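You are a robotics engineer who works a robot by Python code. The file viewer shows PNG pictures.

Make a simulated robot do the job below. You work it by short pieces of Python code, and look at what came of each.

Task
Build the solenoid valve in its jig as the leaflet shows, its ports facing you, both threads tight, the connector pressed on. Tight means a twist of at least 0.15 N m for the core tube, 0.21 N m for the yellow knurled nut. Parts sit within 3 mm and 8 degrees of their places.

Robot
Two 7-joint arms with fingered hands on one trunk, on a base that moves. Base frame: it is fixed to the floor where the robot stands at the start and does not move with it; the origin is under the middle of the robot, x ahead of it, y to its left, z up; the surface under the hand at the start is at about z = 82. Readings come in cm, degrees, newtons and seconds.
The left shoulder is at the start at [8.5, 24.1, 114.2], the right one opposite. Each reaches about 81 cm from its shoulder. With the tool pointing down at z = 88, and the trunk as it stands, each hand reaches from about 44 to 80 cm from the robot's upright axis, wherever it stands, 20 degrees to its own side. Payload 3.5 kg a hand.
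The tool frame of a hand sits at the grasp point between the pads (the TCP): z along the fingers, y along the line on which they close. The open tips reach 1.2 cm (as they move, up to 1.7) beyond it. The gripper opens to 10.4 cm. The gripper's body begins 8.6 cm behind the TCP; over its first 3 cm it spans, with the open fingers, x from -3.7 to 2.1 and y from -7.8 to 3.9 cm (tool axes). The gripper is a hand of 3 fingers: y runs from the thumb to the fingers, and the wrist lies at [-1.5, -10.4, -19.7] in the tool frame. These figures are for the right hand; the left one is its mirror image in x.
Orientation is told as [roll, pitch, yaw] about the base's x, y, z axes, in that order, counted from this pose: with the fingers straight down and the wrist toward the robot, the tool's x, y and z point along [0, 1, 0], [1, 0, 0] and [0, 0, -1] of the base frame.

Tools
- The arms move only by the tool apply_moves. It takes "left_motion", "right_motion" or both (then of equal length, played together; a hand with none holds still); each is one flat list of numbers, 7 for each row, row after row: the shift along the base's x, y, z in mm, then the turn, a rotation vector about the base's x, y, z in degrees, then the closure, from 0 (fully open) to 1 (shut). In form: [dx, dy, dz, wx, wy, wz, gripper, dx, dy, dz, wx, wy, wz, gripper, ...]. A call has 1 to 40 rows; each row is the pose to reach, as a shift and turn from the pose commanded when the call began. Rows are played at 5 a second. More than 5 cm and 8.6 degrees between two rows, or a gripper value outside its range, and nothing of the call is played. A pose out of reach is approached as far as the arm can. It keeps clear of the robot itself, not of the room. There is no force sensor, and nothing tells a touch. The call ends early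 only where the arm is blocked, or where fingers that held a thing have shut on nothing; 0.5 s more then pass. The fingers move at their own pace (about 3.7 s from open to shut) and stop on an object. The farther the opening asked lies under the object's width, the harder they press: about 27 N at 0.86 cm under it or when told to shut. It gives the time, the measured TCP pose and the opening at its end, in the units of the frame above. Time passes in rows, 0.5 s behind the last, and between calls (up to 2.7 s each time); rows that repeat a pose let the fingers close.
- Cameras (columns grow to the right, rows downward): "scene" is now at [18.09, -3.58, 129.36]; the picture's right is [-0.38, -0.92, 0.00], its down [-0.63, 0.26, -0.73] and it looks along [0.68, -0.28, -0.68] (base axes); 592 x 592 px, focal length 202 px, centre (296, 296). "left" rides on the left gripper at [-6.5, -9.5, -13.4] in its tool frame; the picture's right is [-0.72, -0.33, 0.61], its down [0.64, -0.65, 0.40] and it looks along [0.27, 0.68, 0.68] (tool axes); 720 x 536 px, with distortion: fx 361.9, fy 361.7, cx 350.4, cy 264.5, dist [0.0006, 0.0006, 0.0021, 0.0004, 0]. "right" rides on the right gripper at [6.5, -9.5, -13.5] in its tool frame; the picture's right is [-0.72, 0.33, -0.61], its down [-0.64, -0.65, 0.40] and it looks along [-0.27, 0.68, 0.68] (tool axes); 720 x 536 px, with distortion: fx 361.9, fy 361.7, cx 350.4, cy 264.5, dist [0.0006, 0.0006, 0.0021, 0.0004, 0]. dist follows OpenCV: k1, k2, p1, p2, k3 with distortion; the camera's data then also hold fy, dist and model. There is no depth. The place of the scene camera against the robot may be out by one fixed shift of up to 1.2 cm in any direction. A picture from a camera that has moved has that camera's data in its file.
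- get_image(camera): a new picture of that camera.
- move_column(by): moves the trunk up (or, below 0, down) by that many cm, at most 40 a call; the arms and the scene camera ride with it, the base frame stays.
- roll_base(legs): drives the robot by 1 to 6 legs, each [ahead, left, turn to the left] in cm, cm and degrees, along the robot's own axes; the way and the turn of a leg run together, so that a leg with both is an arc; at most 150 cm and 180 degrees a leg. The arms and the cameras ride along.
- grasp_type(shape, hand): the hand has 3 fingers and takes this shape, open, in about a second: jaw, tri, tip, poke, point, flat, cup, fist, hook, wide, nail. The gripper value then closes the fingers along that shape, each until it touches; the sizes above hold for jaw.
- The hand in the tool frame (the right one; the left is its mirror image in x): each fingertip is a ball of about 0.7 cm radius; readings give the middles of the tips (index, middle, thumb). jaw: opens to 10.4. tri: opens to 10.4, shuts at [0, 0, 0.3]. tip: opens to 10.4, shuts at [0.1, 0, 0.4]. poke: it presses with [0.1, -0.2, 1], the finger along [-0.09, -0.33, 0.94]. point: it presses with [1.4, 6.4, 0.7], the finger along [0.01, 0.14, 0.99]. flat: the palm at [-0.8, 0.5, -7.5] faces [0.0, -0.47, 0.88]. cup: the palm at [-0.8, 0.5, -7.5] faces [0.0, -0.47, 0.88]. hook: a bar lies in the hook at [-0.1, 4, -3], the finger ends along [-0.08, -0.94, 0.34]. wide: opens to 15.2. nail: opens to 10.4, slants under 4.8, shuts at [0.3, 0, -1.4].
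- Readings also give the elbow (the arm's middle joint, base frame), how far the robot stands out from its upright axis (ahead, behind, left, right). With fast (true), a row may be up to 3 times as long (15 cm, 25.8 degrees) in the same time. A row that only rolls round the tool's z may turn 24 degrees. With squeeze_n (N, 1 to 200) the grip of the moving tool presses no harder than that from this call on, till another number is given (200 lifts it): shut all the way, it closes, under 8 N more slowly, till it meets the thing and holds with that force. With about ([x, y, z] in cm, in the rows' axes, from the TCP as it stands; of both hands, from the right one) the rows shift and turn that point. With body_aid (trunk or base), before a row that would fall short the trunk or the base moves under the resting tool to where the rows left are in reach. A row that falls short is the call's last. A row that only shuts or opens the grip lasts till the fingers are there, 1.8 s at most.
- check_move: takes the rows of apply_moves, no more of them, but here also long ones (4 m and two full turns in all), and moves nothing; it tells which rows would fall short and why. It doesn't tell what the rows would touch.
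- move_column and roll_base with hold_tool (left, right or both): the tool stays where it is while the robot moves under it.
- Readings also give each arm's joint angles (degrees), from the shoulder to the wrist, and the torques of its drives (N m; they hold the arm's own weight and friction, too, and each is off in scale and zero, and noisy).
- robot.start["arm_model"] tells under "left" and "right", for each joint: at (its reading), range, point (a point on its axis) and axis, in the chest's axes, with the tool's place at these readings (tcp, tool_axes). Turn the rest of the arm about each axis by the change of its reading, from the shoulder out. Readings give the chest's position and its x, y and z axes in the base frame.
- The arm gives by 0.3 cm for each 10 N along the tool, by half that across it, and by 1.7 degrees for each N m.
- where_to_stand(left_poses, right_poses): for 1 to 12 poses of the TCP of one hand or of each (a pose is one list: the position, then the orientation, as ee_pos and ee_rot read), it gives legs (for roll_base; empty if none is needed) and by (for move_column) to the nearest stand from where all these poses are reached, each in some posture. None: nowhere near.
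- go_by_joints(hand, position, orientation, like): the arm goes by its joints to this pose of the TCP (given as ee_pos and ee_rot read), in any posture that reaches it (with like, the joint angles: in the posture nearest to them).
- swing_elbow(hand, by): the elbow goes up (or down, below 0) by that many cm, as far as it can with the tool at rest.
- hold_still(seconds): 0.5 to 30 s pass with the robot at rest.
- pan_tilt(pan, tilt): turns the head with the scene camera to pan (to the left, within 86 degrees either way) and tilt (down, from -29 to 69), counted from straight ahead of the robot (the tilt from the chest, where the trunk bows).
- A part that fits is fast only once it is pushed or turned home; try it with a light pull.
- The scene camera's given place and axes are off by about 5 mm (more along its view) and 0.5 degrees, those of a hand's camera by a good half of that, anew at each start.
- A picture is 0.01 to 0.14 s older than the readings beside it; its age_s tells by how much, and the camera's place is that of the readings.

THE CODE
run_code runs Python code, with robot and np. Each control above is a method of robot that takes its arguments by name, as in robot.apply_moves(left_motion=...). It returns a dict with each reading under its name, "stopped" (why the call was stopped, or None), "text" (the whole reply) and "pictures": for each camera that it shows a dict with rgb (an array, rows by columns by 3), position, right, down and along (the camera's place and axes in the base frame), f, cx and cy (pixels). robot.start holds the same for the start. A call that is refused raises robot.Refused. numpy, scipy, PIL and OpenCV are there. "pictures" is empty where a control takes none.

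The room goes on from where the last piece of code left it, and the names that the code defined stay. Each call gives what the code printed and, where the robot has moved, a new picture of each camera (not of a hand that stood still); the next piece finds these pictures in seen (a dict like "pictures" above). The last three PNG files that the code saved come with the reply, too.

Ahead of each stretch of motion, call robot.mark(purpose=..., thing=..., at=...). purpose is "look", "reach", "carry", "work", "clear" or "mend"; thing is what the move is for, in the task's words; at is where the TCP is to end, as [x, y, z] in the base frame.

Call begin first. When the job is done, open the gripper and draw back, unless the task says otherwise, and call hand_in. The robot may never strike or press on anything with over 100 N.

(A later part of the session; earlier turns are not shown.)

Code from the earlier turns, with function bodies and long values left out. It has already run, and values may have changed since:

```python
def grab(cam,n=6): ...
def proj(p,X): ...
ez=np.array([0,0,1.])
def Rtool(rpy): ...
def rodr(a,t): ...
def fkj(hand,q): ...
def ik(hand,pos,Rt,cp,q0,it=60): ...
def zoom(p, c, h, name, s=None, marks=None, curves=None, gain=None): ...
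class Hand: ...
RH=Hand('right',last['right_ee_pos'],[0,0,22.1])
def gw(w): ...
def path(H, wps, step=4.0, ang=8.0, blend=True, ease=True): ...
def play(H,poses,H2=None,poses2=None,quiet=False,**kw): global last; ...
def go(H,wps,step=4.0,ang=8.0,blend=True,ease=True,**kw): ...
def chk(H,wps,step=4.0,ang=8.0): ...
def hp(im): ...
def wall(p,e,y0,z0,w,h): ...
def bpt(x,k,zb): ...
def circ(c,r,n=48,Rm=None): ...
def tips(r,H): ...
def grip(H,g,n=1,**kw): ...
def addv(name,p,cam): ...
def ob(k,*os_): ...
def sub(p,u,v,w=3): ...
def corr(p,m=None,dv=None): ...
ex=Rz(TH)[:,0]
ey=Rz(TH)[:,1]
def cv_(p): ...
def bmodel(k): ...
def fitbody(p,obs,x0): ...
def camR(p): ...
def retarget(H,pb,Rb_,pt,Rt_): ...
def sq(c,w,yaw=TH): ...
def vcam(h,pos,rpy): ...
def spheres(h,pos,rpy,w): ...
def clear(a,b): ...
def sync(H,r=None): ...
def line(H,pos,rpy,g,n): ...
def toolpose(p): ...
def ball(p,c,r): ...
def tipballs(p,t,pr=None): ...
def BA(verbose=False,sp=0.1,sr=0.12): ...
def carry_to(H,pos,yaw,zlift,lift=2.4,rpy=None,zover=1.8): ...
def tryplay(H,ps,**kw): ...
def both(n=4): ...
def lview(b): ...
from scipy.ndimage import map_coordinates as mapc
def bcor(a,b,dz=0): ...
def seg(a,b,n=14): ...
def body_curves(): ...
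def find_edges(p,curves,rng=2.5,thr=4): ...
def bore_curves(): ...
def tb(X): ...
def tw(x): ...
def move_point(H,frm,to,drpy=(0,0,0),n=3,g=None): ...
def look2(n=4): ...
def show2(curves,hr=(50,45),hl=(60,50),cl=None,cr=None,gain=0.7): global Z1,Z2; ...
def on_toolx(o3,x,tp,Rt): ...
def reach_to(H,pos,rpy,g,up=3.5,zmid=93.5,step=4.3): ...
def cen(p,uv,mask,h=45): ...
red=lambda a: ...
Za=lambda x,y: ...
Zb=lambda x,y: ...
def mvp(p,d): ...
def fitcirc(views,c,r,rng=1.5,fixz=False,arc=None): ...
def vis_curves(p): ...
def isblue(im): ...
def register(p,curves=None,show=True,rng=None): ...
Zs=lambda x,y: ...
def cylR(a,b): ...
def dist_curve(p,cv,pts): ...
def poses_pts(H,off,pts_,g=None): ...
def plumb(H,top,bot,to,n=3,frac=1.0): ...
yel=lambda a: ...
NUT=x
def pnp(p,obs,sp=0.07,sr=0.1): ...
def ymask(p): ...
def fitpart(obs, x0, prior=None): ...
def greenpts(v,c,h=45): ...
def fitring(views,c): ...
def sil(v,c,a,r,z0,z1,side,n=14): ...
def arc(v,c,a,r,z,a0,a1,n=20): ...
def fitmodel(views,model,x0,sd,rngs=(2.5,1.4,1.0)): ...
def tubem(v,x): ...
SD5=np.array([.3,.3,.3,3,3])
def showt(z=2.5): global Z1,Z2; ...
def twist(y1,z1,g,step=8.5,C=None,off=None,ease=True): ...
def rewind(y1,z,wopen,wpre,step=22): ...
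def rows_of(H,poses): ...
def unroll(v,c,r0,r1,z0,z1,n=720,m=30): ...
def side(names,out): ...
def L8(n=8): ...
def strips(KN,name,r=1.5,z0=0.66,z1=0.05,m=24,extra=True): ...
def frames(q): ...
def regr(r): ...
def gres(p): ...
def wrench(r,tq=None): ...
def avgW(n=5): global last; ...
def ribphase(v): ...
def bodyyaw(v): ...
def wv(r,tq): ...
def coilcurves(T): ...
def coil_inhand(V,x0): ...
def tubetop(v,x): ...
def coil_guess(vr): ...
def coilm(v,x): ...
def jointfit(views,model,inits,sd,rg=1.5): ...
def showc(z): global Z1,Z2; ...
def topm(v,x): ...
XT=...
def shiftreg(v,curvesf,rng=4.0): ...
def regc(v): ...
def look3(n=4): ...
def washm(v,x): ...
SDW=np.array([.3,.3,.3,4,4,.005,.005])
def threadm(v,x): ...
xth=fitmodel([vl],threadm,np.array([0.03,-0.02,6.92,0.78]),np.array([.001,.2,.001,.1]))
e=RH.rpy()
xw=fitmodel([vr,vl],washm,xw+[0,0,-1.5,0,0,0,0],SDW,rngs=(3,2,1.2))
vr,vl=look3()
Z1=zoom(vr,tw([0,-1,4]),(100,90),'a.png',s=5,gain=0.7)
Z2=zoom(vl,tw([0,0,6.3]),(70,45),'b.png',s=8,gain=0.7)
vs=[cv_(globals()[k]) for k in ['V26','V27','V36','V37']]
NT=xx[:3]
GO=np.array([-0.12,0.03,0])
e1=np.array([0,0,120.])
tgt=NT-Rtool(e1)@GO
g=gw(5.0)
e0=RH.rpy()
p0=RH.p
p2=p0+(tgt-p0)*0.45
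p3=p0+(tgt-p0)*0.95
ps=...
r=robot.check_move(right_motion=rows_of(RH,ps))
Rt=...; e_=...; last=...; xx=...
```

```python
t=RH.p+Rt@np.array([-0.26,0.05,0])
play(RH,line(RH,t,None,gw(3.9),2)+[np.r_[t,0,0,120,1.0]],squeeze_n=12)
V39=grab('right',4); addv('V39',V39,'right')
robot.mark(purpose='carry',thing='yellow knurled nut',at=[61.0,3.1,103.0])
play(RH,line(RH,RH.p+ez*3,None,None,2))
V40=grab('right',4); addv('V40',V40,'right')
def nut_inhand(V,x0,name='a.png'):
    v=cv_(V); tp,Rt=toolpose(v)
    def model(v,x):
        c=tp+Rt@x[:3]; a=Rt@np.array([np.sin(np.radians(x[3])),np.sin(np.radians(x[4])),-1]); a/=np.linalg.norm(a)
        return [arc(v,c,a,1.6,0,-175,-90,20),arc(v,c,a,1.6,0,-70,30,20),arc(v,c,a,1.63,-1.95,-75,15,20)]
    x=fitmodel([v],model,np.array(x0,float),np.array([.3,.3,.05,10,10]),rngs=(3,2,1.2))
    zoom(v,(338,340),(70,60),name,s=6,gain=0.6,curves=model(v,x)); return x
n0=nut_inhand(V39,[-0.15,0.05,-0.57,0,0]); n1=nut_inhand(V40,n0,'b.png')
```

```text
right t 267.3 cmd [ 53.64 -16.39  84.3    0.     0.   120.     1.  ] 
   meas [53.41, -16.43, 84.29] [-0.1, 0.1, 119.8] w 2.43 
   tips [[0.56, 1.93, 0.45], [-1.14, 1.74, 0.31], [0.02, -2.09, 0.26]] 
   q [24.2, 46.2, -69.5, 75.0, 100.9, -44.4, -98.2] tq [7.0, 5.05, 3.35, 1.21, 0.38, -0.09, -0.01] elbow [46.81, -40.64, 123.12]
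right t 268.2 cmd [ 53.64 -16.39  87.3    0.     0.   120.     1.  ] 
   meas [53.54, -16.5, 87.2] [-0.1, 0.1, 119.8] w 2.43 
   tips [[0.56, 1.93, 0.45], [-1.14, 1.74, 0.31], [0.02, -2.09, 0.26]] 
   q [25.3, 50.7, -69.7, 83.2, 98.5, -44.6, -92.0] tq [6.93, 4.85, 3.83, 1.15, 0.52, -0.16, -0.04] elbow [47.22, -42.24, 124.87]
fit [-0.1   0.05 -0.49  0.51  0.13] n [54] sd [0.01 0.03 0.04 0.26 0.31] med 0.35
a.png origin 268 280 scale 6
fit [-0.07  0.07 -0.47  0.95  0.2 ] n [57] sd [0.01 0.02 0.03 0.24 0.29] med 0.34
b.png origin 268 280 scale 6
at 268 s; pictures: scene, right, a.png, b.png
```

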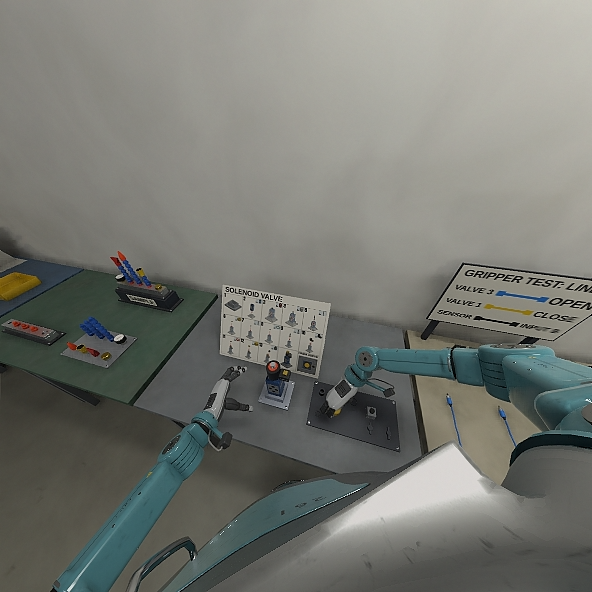

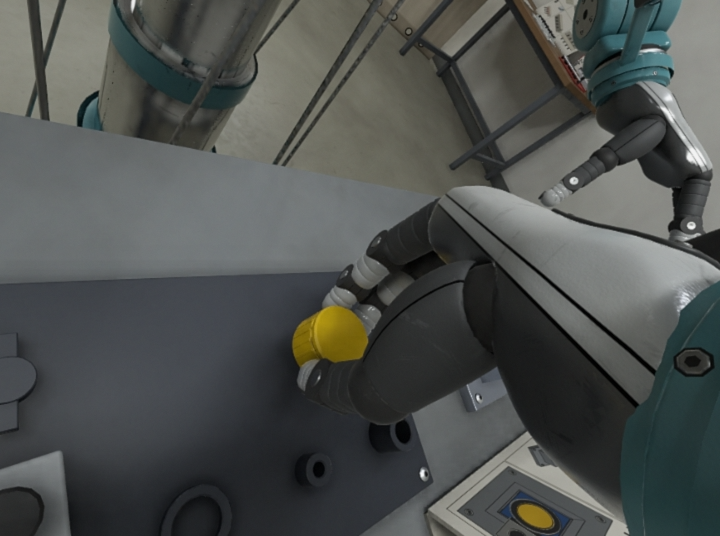

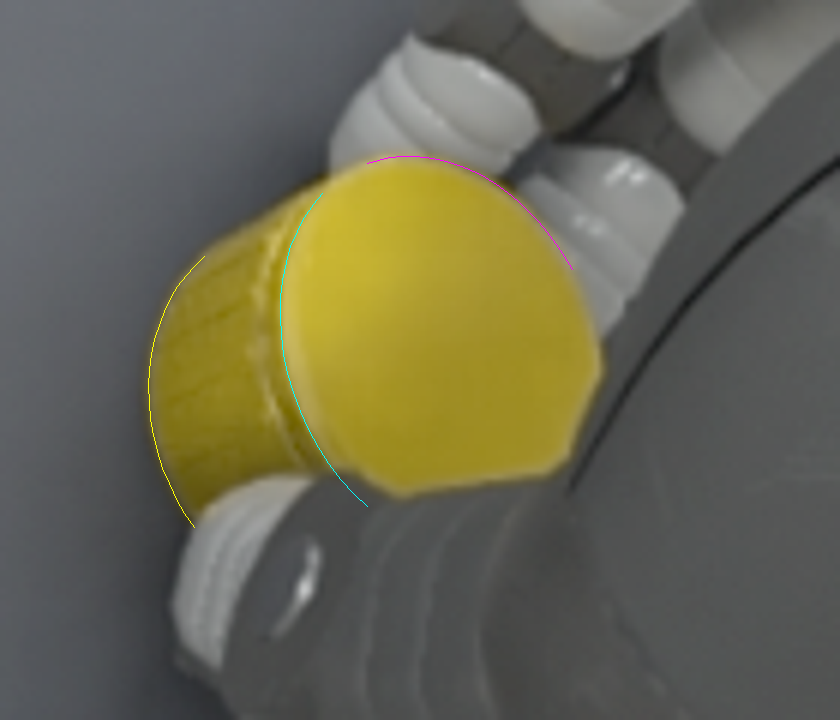

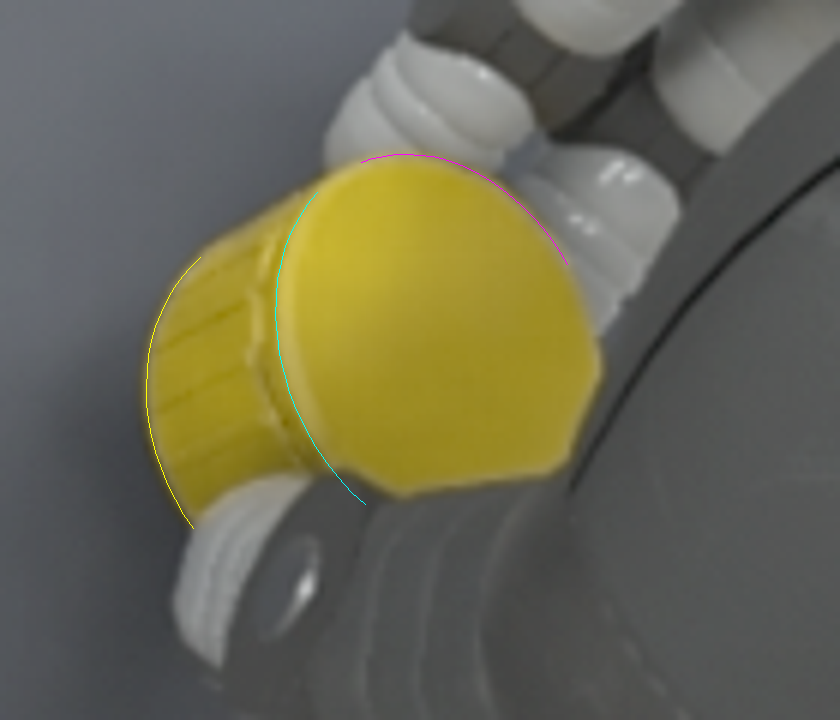

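```python
GO=np.array([-0.1,0.06,0]); e1=np.array([0,0,215.]); tgt=np.array([61.0,3.22,0])-Rtool(e1)@GO; tgt[2]=104.4
e0=np.array([0,0,120.]); p0=RH.p
p1=p0+(tgt-p0)*0.12; p1[2]=94
p2=p0+(tgt-p0)*0.55; p2[2]=105
ps=path(RH,[(p1,e0+(e1-e0)*.2,None),(p2,e0+(e1-e0)*.65,None),(tgt+ez*1.2,e0+(e1-e0)*.96,None),(tgt,e1,None)],step=4.0)
for q in ps: print(q.round(1))
tryplay(RH,ps)
vr,vl=look3(); tp,Rt=toolpose(vr); c=tp+Rt@n1[:3]; print(tb(c))
def nutm(v,x):  # x: bottom centre
    c=tw(x[:3]); a=cylR(*x[3:5])[:,2]; r,H=x[5:7]
    if v['cam']=='left': return [arc(v,c,a,r-.03,0,-80,80,24),sil(v,c,a,r,.08,.4,-1,5),sil(v,c,a,r,.08,.4,1,5)]
    return [arc(v,c,a,r-.03,H,-175,-90,20),arc(v,c,a,r-.03,H,-70,30,20),arc(v,c,a,r,0,-75,15,20)]
xn=np.r_[tb(c-ez*1.95),0,0,1.63,1.95]
def shown(z=7):
    global Z1,Z2
    Z1=zoom(vr,tw([0,0,z-1]),(90,70),'a.png',s=6,gain=0.7,curves=nutm(vr,xn)+regc(vr))
    Z2=zoom(vl,tw([0,0,z]),(75,65),'b.png',s=8,gain=0.7,curves=nutm(vl,xn))
shown()
```

```text
[ 53.8 -15.9  88.8   0.    0.  124.1   1. ]
[ 54.2 -15.   91.4   0.    0.  131.6   1. ]
[ 54.6 -13.9  93.9   0.    0.  139.1   1. ]
[ 55.1 -12.6  95.9   0.    0.  146.6   1. ]
[ 55.7 -11.1  97.9   0.    0.  154.    1. ]
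[ 56.2  -9.6  99.8   0.    0.  161.5   1. ]
[ 56.8  -8.1 101.7   0.    0.  169.    1. ]
[ 57.4  -6.7 103.6   0.    0.  176.5   1. ]
[ 58.   -4.9 104.9   0.    0.  184.    1. ]
[ 58.9  -2.7 105.2   0.    0.  191.4   1. ]
[ 59.7  -0.5 105.3   0.    0.  198.9   1. ]
[ 60.5   1.7 105.5   0.    0.  206.4   1. ]
[ 61.1   3.1 105.1   0.    0.  212.4   1. ]
[ 61.1   3.2 104.4   0.    0.  215.    1. ]
right t 271.5 cmd [ 61.11   3.17 104.4    0.     0.   215.     1.  ] 
   meas [61.11, 3.04, 104.65] [-0.1, -0.2, -145.2] w 2.44 
   tips [[0.56, 1.93, 0.45], [-1.14, 1.74, 0.31], [0.0, -2.1, 0.22]] 
   q [67.9, 0.2, -85.1, 41.4, 89.6, -108.3, -149.5] tq [14.95, -1.75, 2.86, 0.02, 0.12, -0.61, 0.01] elbow [54.92, -12.87, 132.11]
reg2 right 81 [ 0.02 -0.03  0.02  0.05  0.01  0.01] med px 0.2
reg2 left 83 [-0.04  0.01 -0.    0.06  0.   -0.03] med px 0.19
[ 0.21 -0.13  9.49]
a.png origin 217 286 scale 6
b.png origin 459 57 scale 8
at 271 s; pictures: scene, right, a.png, b.png
```

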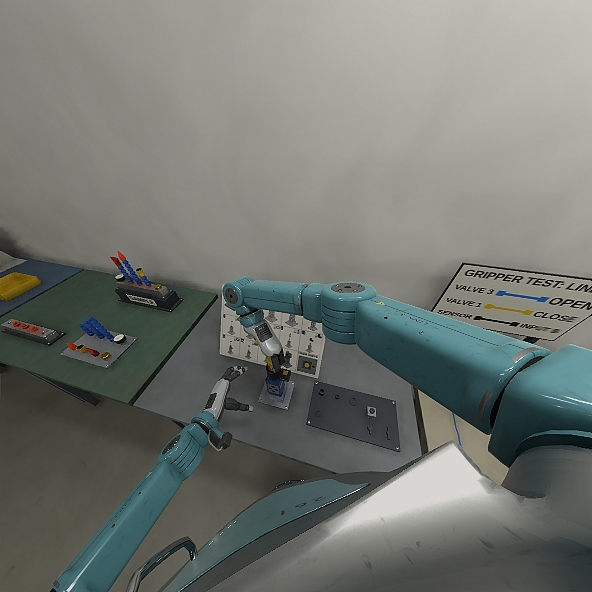

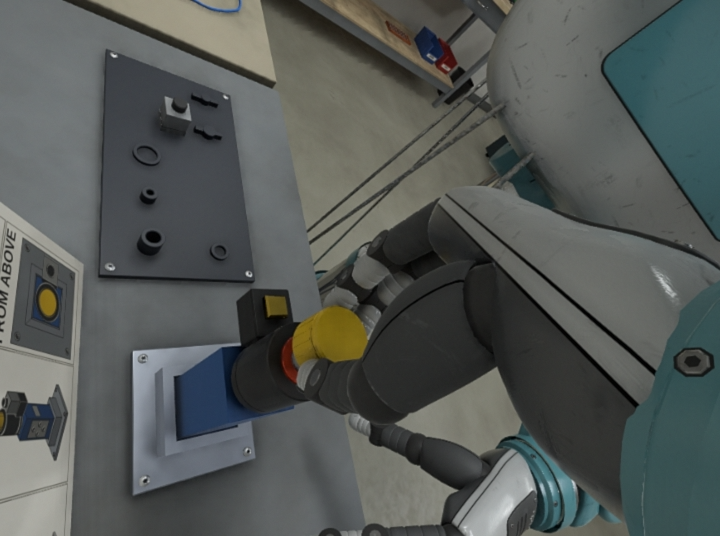

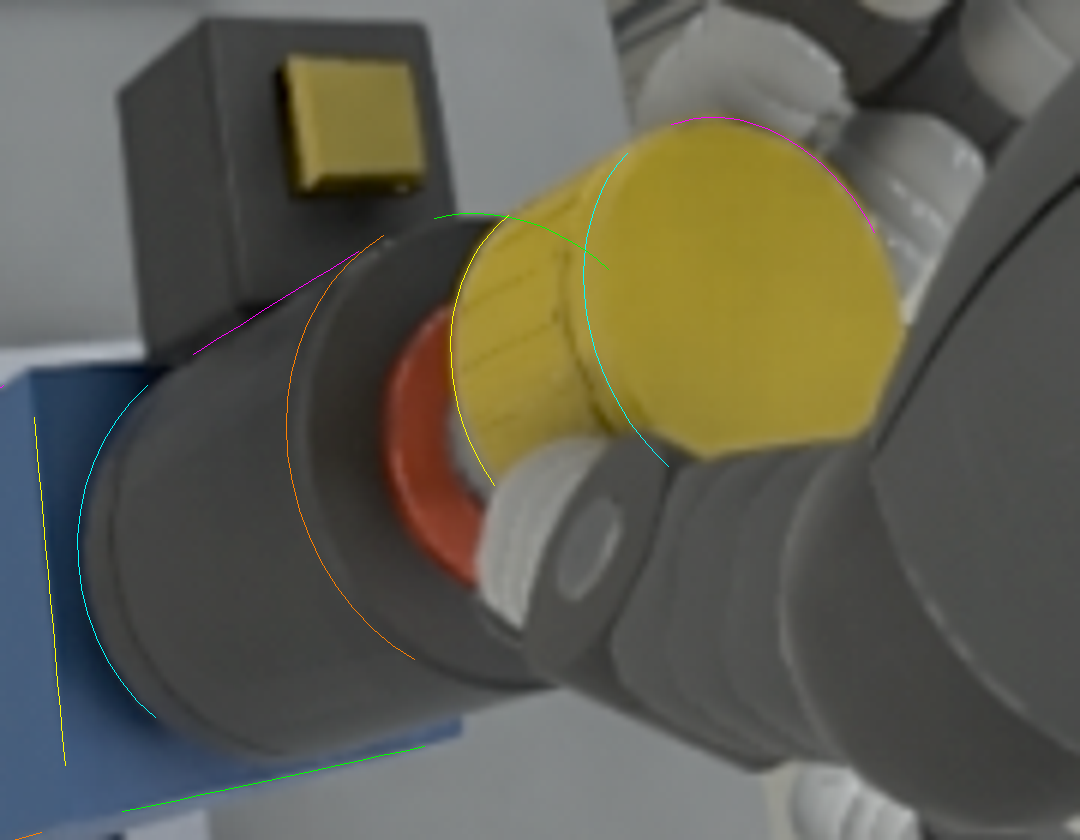

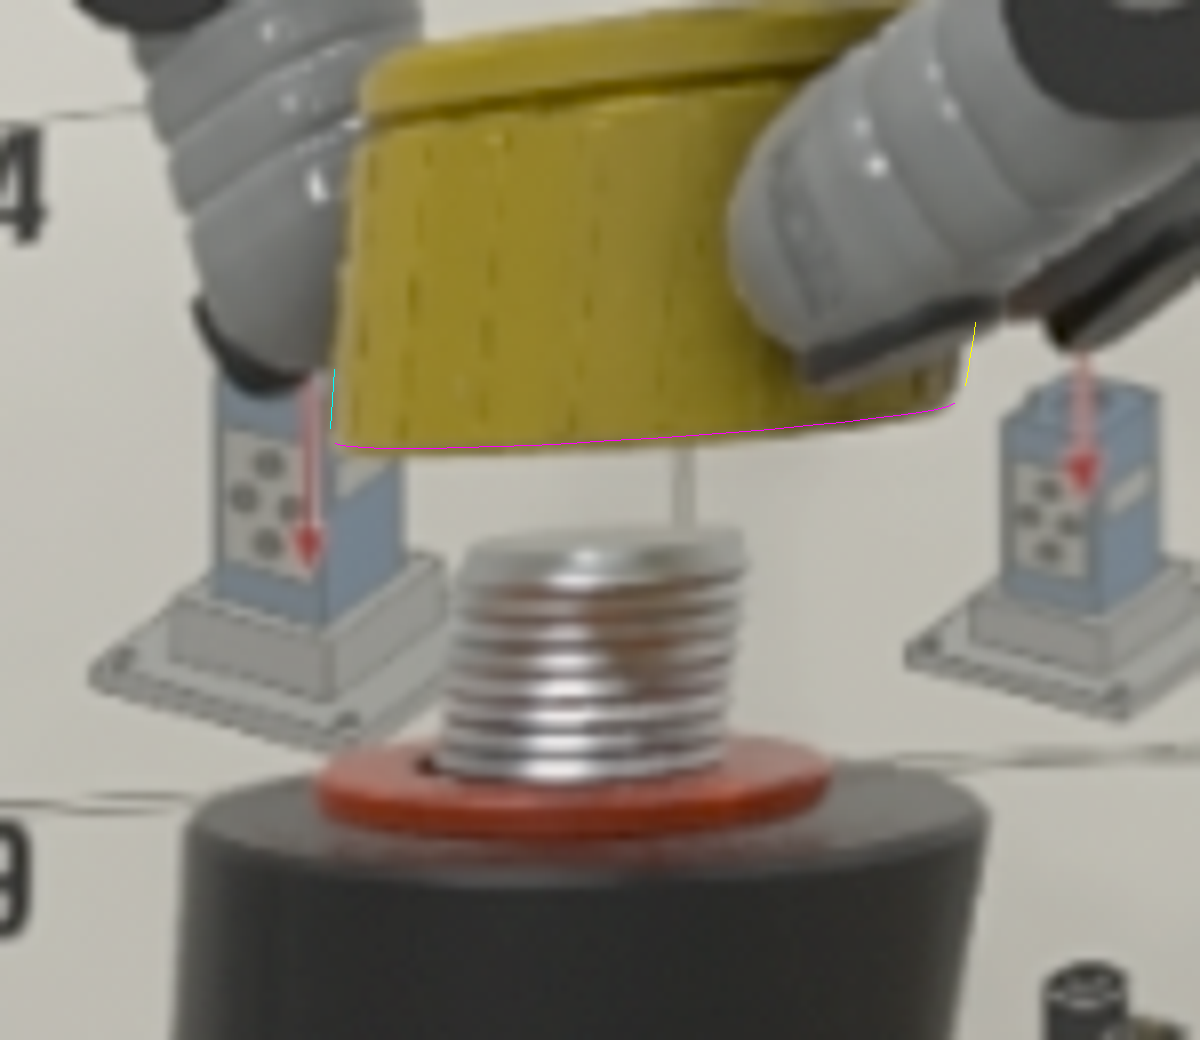

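```python
CV2=(vr,vl)
xn=fitmodel([vr,vl],nutm,xn,np.r_[SD5,.05,.1],rngs=(2.5,1.5,1.0)); SDN=np.r_[SD5,.002,.002]
d=ex*(0.04-xn[0])+ey*(-0.03-xn[1])
play(RH,line(RH,RH.p+d*0.9-ez*(xn[2]-7.0),None,None,2),quiet=True)
vr,vl=look3(); xn=fitmodel([vr,vl],nutm,np.r_[0.04,-0.03,7.0,xn[3:]],SDN,rngs=(3,1.5,1.0))
xth=fitmodel([vl],threadm,np.array([0.03,-0.02,6.92,0.76]),np.array([.001,.2,.001,.1]))
shown()
```

```text
fit [ 0.25 -0.09  7.56 -2.63  0.25  1.64  2.  ] n [52, 28] sd [0.01 0.01 0.01 0.27 0.19 0.01 0.01] med 0.49
reg2 right 96 [ 0.1  -0.11  0.07  0.06 -0.02  0.05] med px 0.33
reg2 left 81 [-0.05  0.03  0.    0.06  0.   -0.01] med px 0.19
fit [ 0.08  0.02  6.96 -3.57 -0.67  1.64  2.  ] n [55, 25] sd [0.01 0.01 0.01 0.17 0.22 0.   0.  ] med 0.49
fit [ 0.03 -0.    6.92  0.76] n [19] sd [0. 0. 0. 0.] med 0.33
a.png origin 220 282 scale 6
b.png origin 460 57 scale 8
at 272 s; pictures: scene, right, a.png, b.png
```

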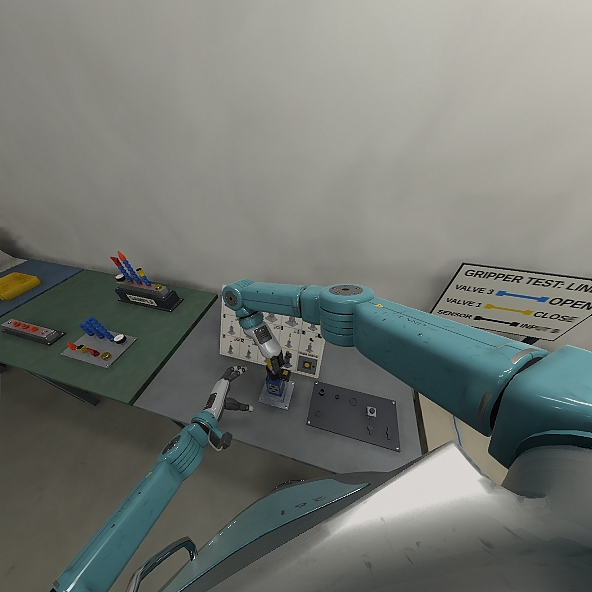

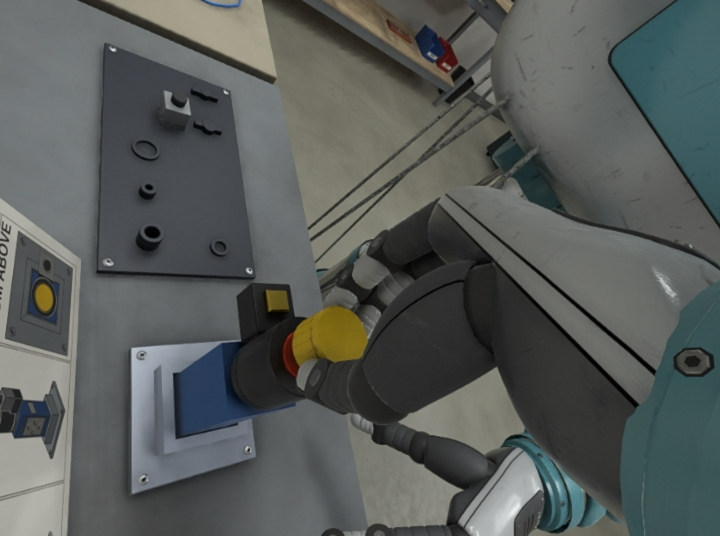

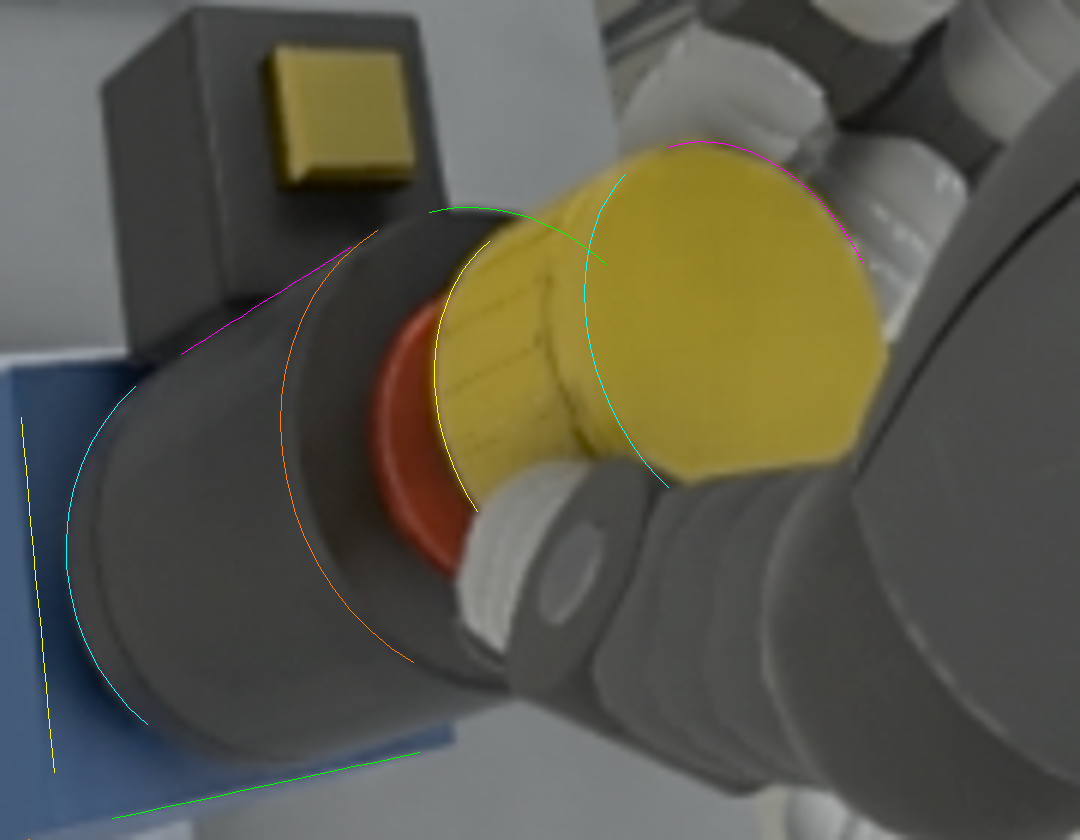

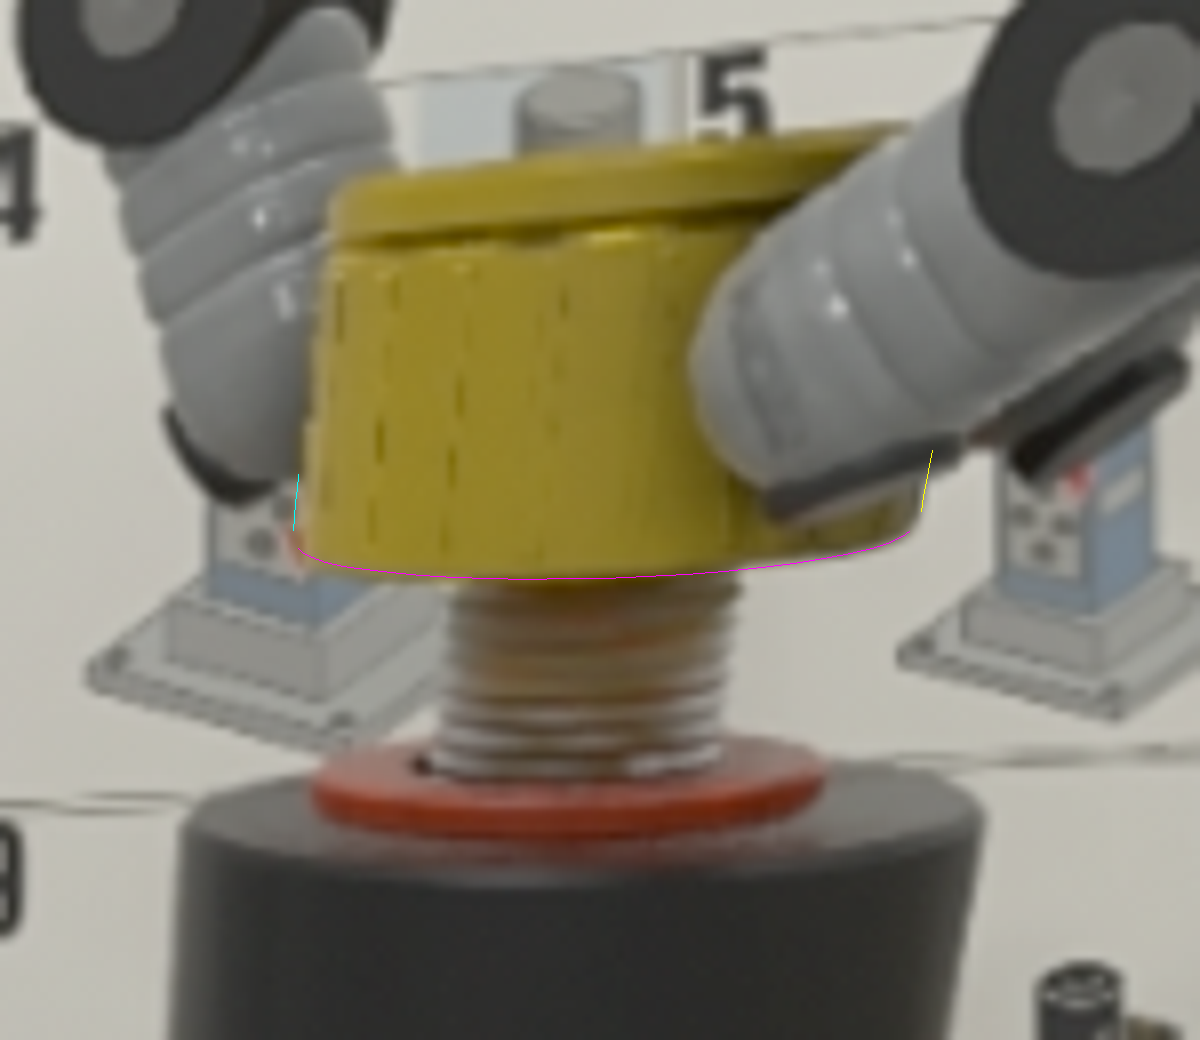

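```python
def nutz(guess):
    b=grab('left',4); b['cam']='left'; v=shiftreg(lview(b),regc); im=v['rgb'].astype(float); zs=np.arange(5.55,7.6,0.01); out=[]
    for ang in (-35,-20,-5,10):
        P=np.array([arc(v,tw([0.04,-0.01,z]),ez,1.6,0,ang,ang,1)[0] for z in zs]); uv=proj(v,P)
        c=np.stack([mapc(im[...,k],[uv[:,1],uv[:,0]],order=1) for k in range(3)],1); yl=(c[:,1]-c[:,2])/(c[:,1]+8); ref=np.median(yl[-25:]) 
        lum=c[:,1]; ok=(yl>0.62*ref)&(c[:,1]>0.72*c[:,0]); i=np.nonzero(~ok[:-30])[0]; out.append(zs[i[-1]] if len(i) else zs[0])
    print('nut bottom',np.round(out,2)); return float(np.median(out)),v
print(nutz(7)[0])
for k in range(3):
    play(RH,line(RH,RH.p-ez*0.45-ex*(0.02 if k==0 else 0),None,None,2),quiet=True); w=wrench(last)[0]; z,vl=nutz(6.5); print(RH.p[2],last['right_ee_pos'],w.round(1),z)
    if w[2]>2.5 or z>7.0-0.45*(k+1)+0.12: break
vr,vl=look3(); xn[2]=z; xn[3:5]=0
shown()
```

```text
reg2 left 82 [-0.05  0.03  0.    0.07 -0.   -0.01] med px 0.2
nut bottom [6.89 6.86 6.86 6.84]
6.859999999999972
reg2 left 82 [-0.04  0.03 -0.    0.07  0.   -0.01] med px 0.18
nut bottom [6.49 6.46 6.45 6.45]
103.39427208271239 [60.86, 3.22, 103.6] [ 0.   0.3  0.7 -0.   0.  -0. ] 6.4549999999999805
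reg2 left 84 [-0.04  0.03 -0.    0.07 -0.   -0.01] med px 0.2
nut bottom [6.14 6.04 6.09 6.1 ]
102.94427208271239 [60.86, 3.21, 103.2] [-0.2  1.5  3.4 -0.  -0.  -0. ] 6.094999999999988
reg2 right 89 [ 0.15 -0.03 -0.    0.1  -0.05  0.04] med px 0.31
reg2 left 81 [-0.03  0.04 -0.    0.06  0.   -0.01] med px 0.19
a.png origin 228 279 scale 6
b.png origin 460 57 scale 8
at 274 s; pictures: scene, right, a.png, b.png
```

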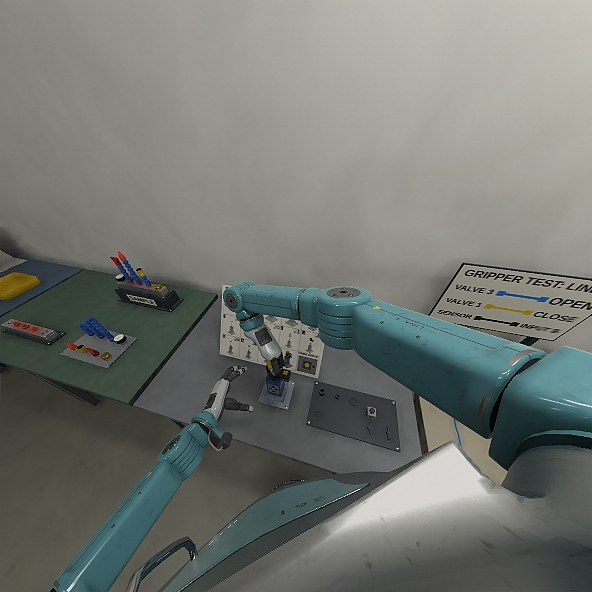

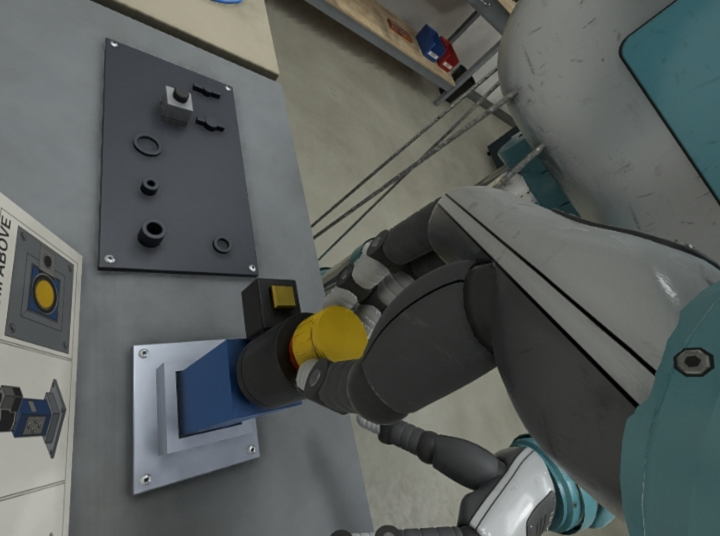

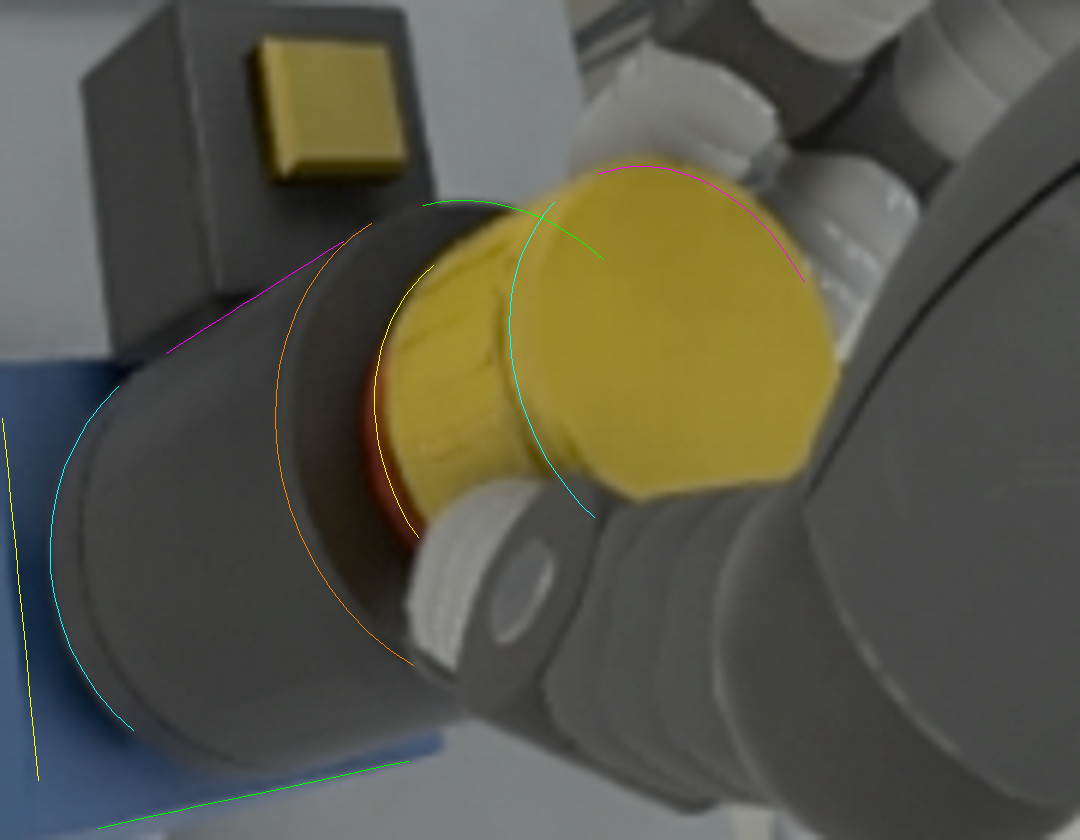

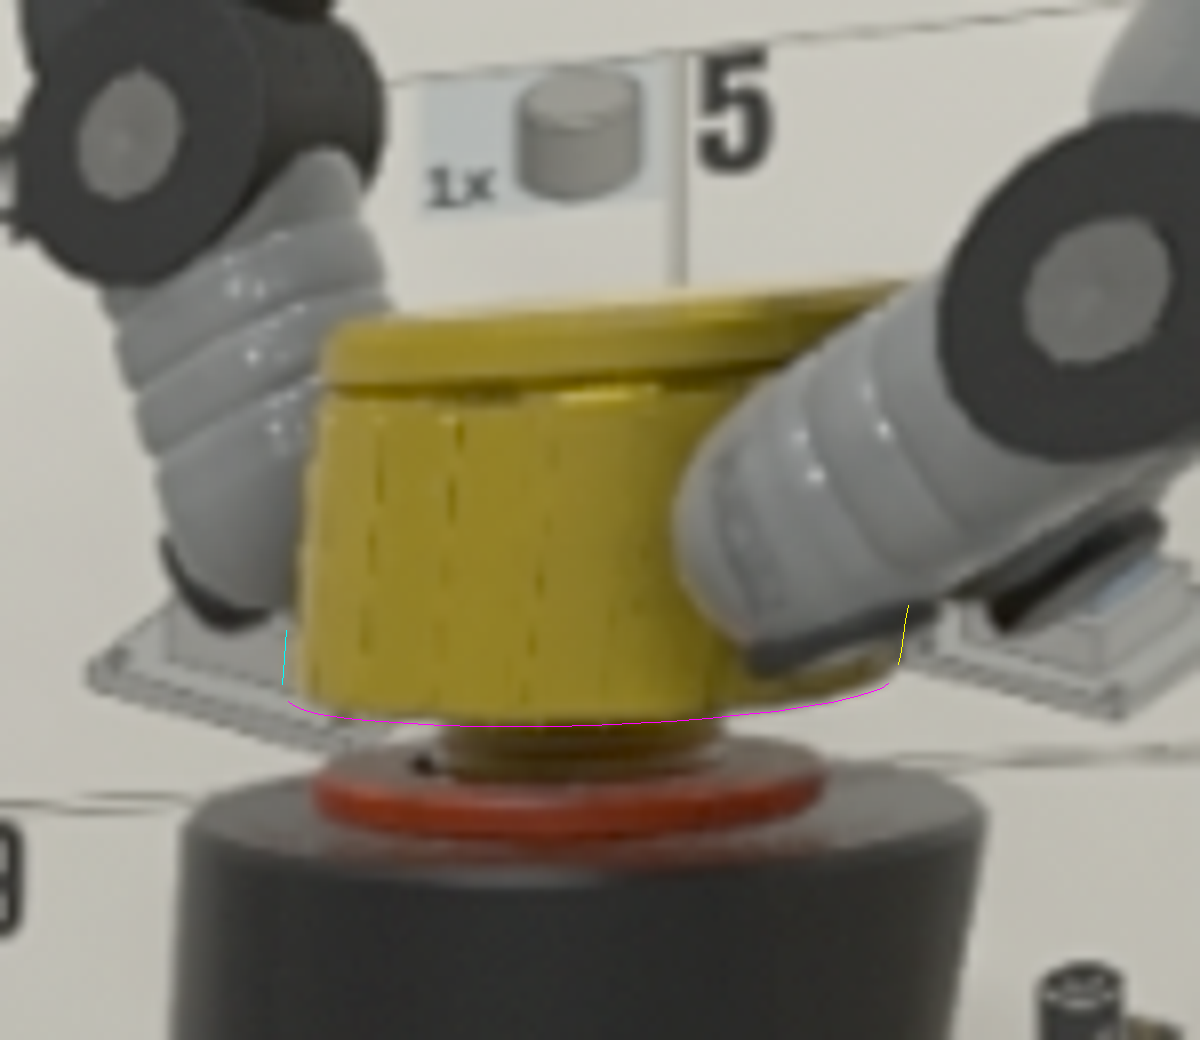

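```python
C215=(RH.p+RH.R@GO); print(C215)
CY=np.array([[-60,61.03,3.17],[-22,61.03,3.17],[50,60.96,3.23],[215,C215[0],C215[1]]])
def Cof(y): return np.array([np.interp(y,CY[:,0],CY[:,1]),np.interp(y,CY[:,0],CY[:,2]),0])
def twist2(y1,z1,g,step=14,y0=None,z0=None):
    y0=RH.yaw if y0 is None else y0; z0=RH.p[2] if z0 is None else z0; n=int(np.ceil(abs(y1-y0)/step+1)); w=np.ones(n); w[0]=w[-1]=.5; out=[]
    for u in np.cumsum(w)/w.sum():
        y=y0+(y1-y0)*u; p=Cof(y)-Rtool([0,0,y])@GO; p[2]=z0+(z1-z0)*u; out.append(np.r_[p,0,0,y,g])
    return out
robot.mark(purpose='work',thing='yellow knurled nut',at=[61.1,3.2,102.5])
z0=RH.p[2]-0.1
for yend in (-60,-50,-40,-30,-20):
    ps=line(RH,RH.p-ez*0.1,None,None,1)+twist2(yend,z0-0.12,1.0,step=12,z0=z0)
    r=robot.check_move(right_motion=rows_of(RH,ps))
    if 'every row' in r['text']: break
print(yend); play(RH,ps); print(wrench(last)[0])
z,vl=nutz(6); a=grab('right',4); a['cam']='right'; vr=shiftreg(cv_(a),regc); tp,Rt=toolpose(vr); print('axis in tool',(tw([0.04,-0.02,7])-tp)@Rt)
xn[:3]=[0.04,-0.02,z]; shown()
```

```text
[ 60.81   3.32 102.94]
-60
right t 279.4 cmd [ 61.09   3.27 102.72   0.     0.   -60.     1.  ] 
   meas [61.02, 3.24, 102.9] [-0.4, -0.1, -59.9] w 2.51 
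   tips [[0.56, 1.93, 0.45], [-1.14, 1.74, 0.31], [0.11, -2.01, 0.33]] 
   q [59.8, 4.8, -87.8, 75.6, 43.5, -115.5, 151.4] tq [11.54, -1.56, 3.54, 0.36, -0.59, 0.22, 0.1] elbow [54.21, -15.77, 127.82]
[ 2.38  0.29  5.17 -0.01  0.03  0.  ]
reg2 left 78 [-0.08  0.02 -0.    0.04  0.01 -0.01] med px 0.18
nut bottom [5.73 7.29 5.99 6.  ]
reg2 right 80 [ 0.   -0.01  0.05 -0.01  0.06  0.01] med px 0.25
axis in tool [-0.12  0.16  0.56]
a.png origin 230 277 scale 6
b.png origin 459 57 scale 8
at 279 s; pictures: scene, right, a.png, b.png
```

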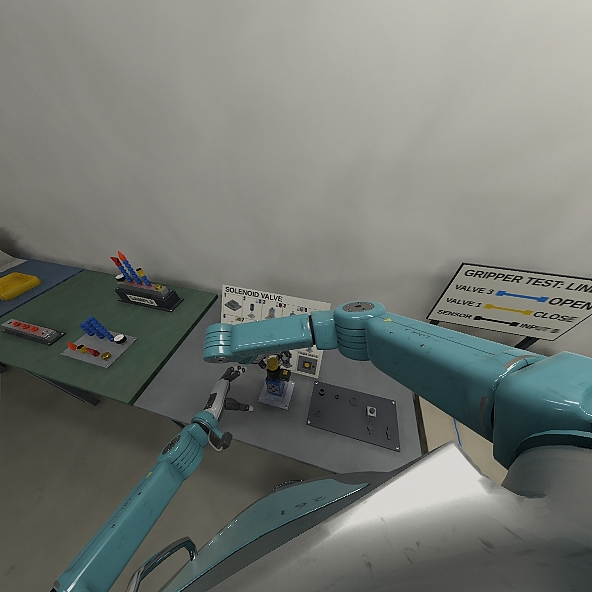

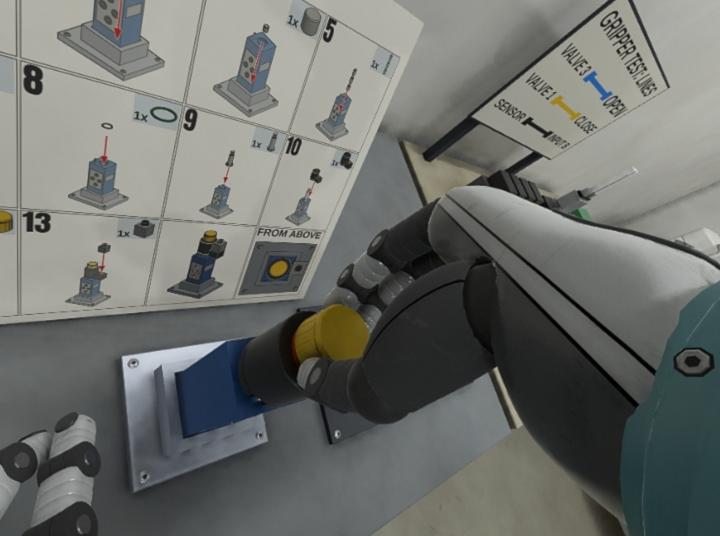

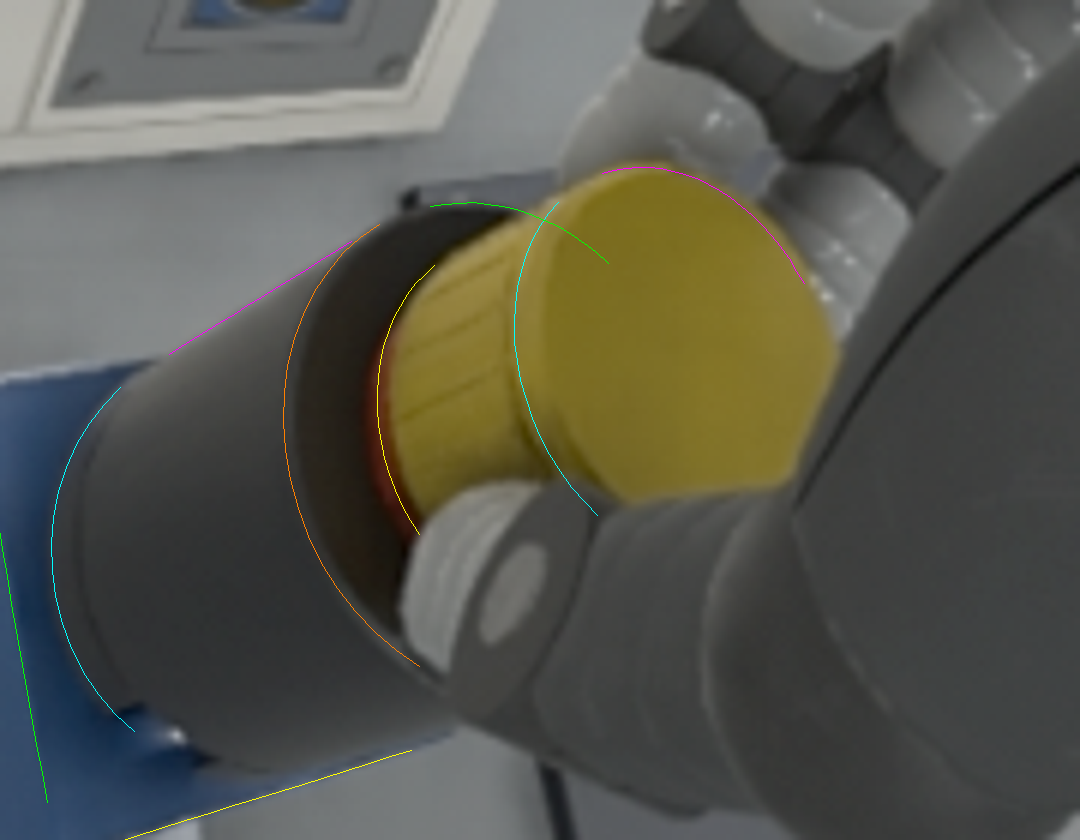

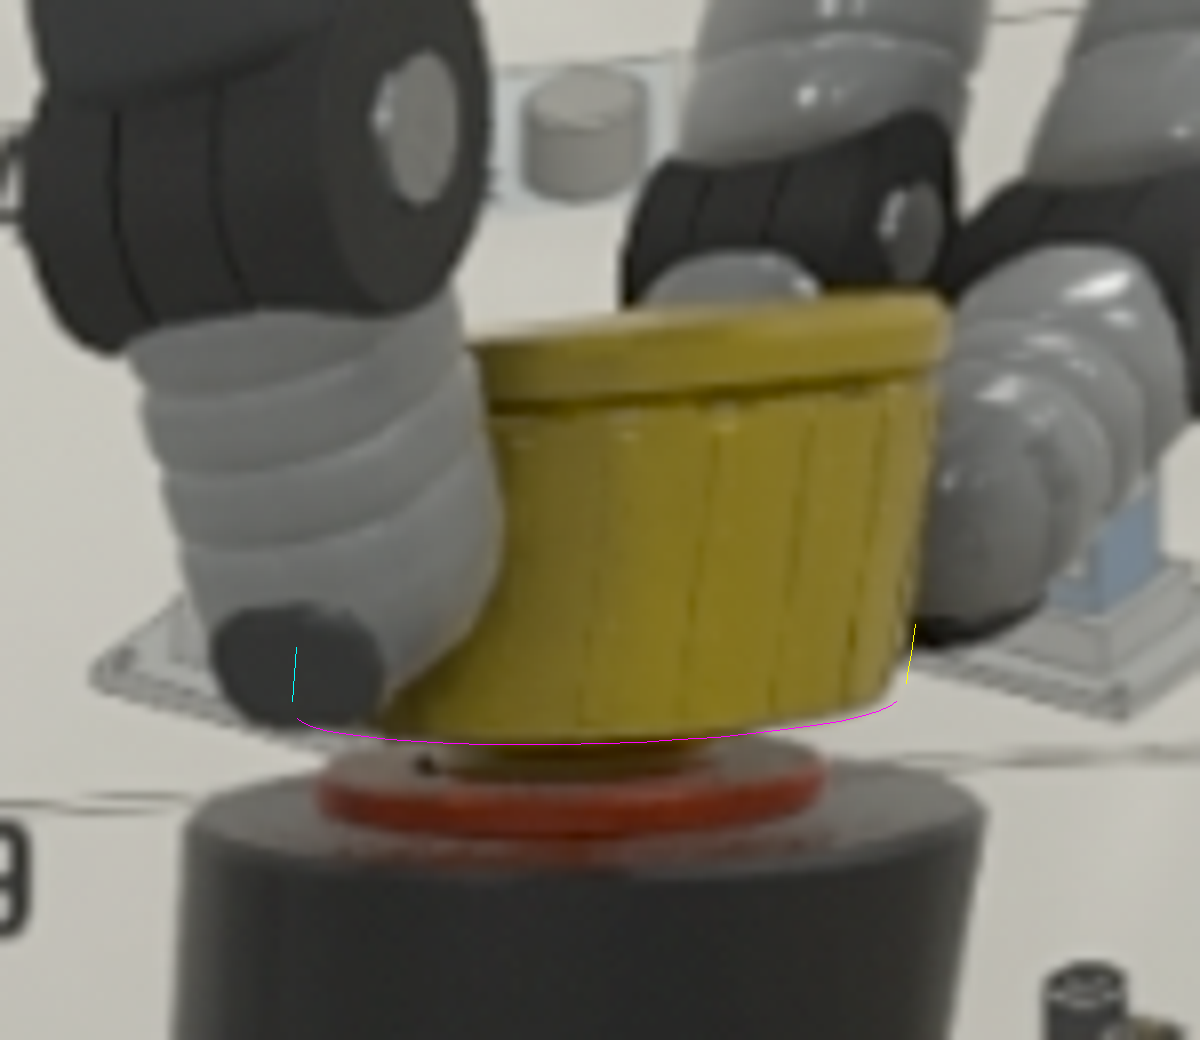

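```python
def rewind2(y1,z,wopen=4.9,wpre=4.2):
    g=gw(wopen); ps=[np.r_[RH.p,0,0,RH.yaw,g]]+twist2(y1,z,g,step=22); ps[-1][6]=gw(wpre); q=ps[-1].copy(); q[6]=1.0
    return ps+[q]
zc=102.72
for k in range(2):
    tryplay(RH,rewind2(222,zc)); assert 2.1<last['right_gripper_width']<3.0
    zc-=0.12
    tryplay(RH,twist2(-58,zc,1.0,step=14)); print(wrench(last)[0])
    z,vl=nutz(6)
a=grab('right',4); a['cam']='right'; vr=shiftreg(cv_(a),regc); tp,Rt=toolpose(vr); print('axis in tool',(tw([0.04,-0.02,7])-tp)@Rt)
xn[:3]=[0.04,-0.02,5.77]; shown()
```

```text
right t 286.1 cmd [ 60.93   3.29 102.72   0.     0.   222.     1.  ] 
   meas [60.94, 3.33, 102.88] [-0.2, -0.1, -138.1] w 2.6 
   tips [[0.54, 2.04, 0.41], [-1.14, 1.74, 0.31], [0.0, -2.08, 0.32]] 
   q [75.0, -5.2, -113.5, 36.2, -67.6, 99.0, 20.7] tq [15.03, -1.39, 2.58, -1.97, -0.07, 0.52, 0.0] elbow [54.55, -10.38, 134.12]
right t 291.9 cmd [ 61.08   3.27 102.6    0.     0.   -58.     1.  ] 
   meas [60.85, 3.18, 102.72] [-0.4, 0.1, -58.5] w 2.29 
   tips [[0.71, 1.92, 0.4], [-1.27, 1.73, 0.44], [0.0, -2.08, 0.32]] 
   q [68.1, 4.7, -100.5, 76.6, 56.3, -108.0, 157.1] tq [12.98, -0.93, 4.38, -0.42, -0.82, -0.29, 0.2] elbow [55.81, -15.12, 131.55]
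[ 2.34  0.75  1.64 -0.01  0.03  0.09]
reg2 left 73 [-0.07 -0.    0.01  0.03  0.01 -0.02] med px 0.16
nut bottom [6.9  7.17 5.84 5.87]
right t 298.2 cmd [ 60.93   3.29 102.6    0.     0.   222.     1.  ] 
   meas [60.84, 3.25, 102.51] [-0.3, 0.2, -138.2] w 2.38 
   tips [[0.71, 1.98, 0.48], [-1.1, 1.88, 0.28], [-0.01, -1.95, 0.28]] 
   q [74.5, -4.6, -112.1, 37.2, -69.2, 98.6, 21.5] tq [14.51, -1.49, 2.66, -2.14, -0.04, 0.69, 0.0] elbow [54.52, -10.73, 134.13]
right t 304.2 cmd [ 61.08   3.27 102.48   0.     0.   -58.     1.  ] 
   meas [61.01, 3.07, 102.5] [0.0, -0.1, -58.0] w 2.3 
   tips [[0.5, 1.89, 0.42], [-1.14, 1.76, 0.35], [-0.02, -2.03, 0.31]] 
   q [68.2, 4.6, -101.1, 76.5, 56.1, -107.5, 157.2] tq [13.73, -1.34, 4.69, -0.89, -0.91, -0.4, 0.12] elbow [56.09, -15.04, 131.24]
[ 2.65  0.79  0.19 -0.   -0.01  0.02]
reg2 left 71 [-0.08 -0.    0.01  0.03  0.01 -0.02] med px 0.15
nut bottom [6.6  7.18 5.75 5.75]
reg2 right 93 [ 0.08  0.05 -0.1   0.03 -0.01  0.  ] med px 0.27
axis in tool [ 0.03  0.01 -0.01]
a.png origin 233 275 scale 6
b.png origin 458 58 scale 8
at 304 s; pictures: scene, right, a.png, b.png
```

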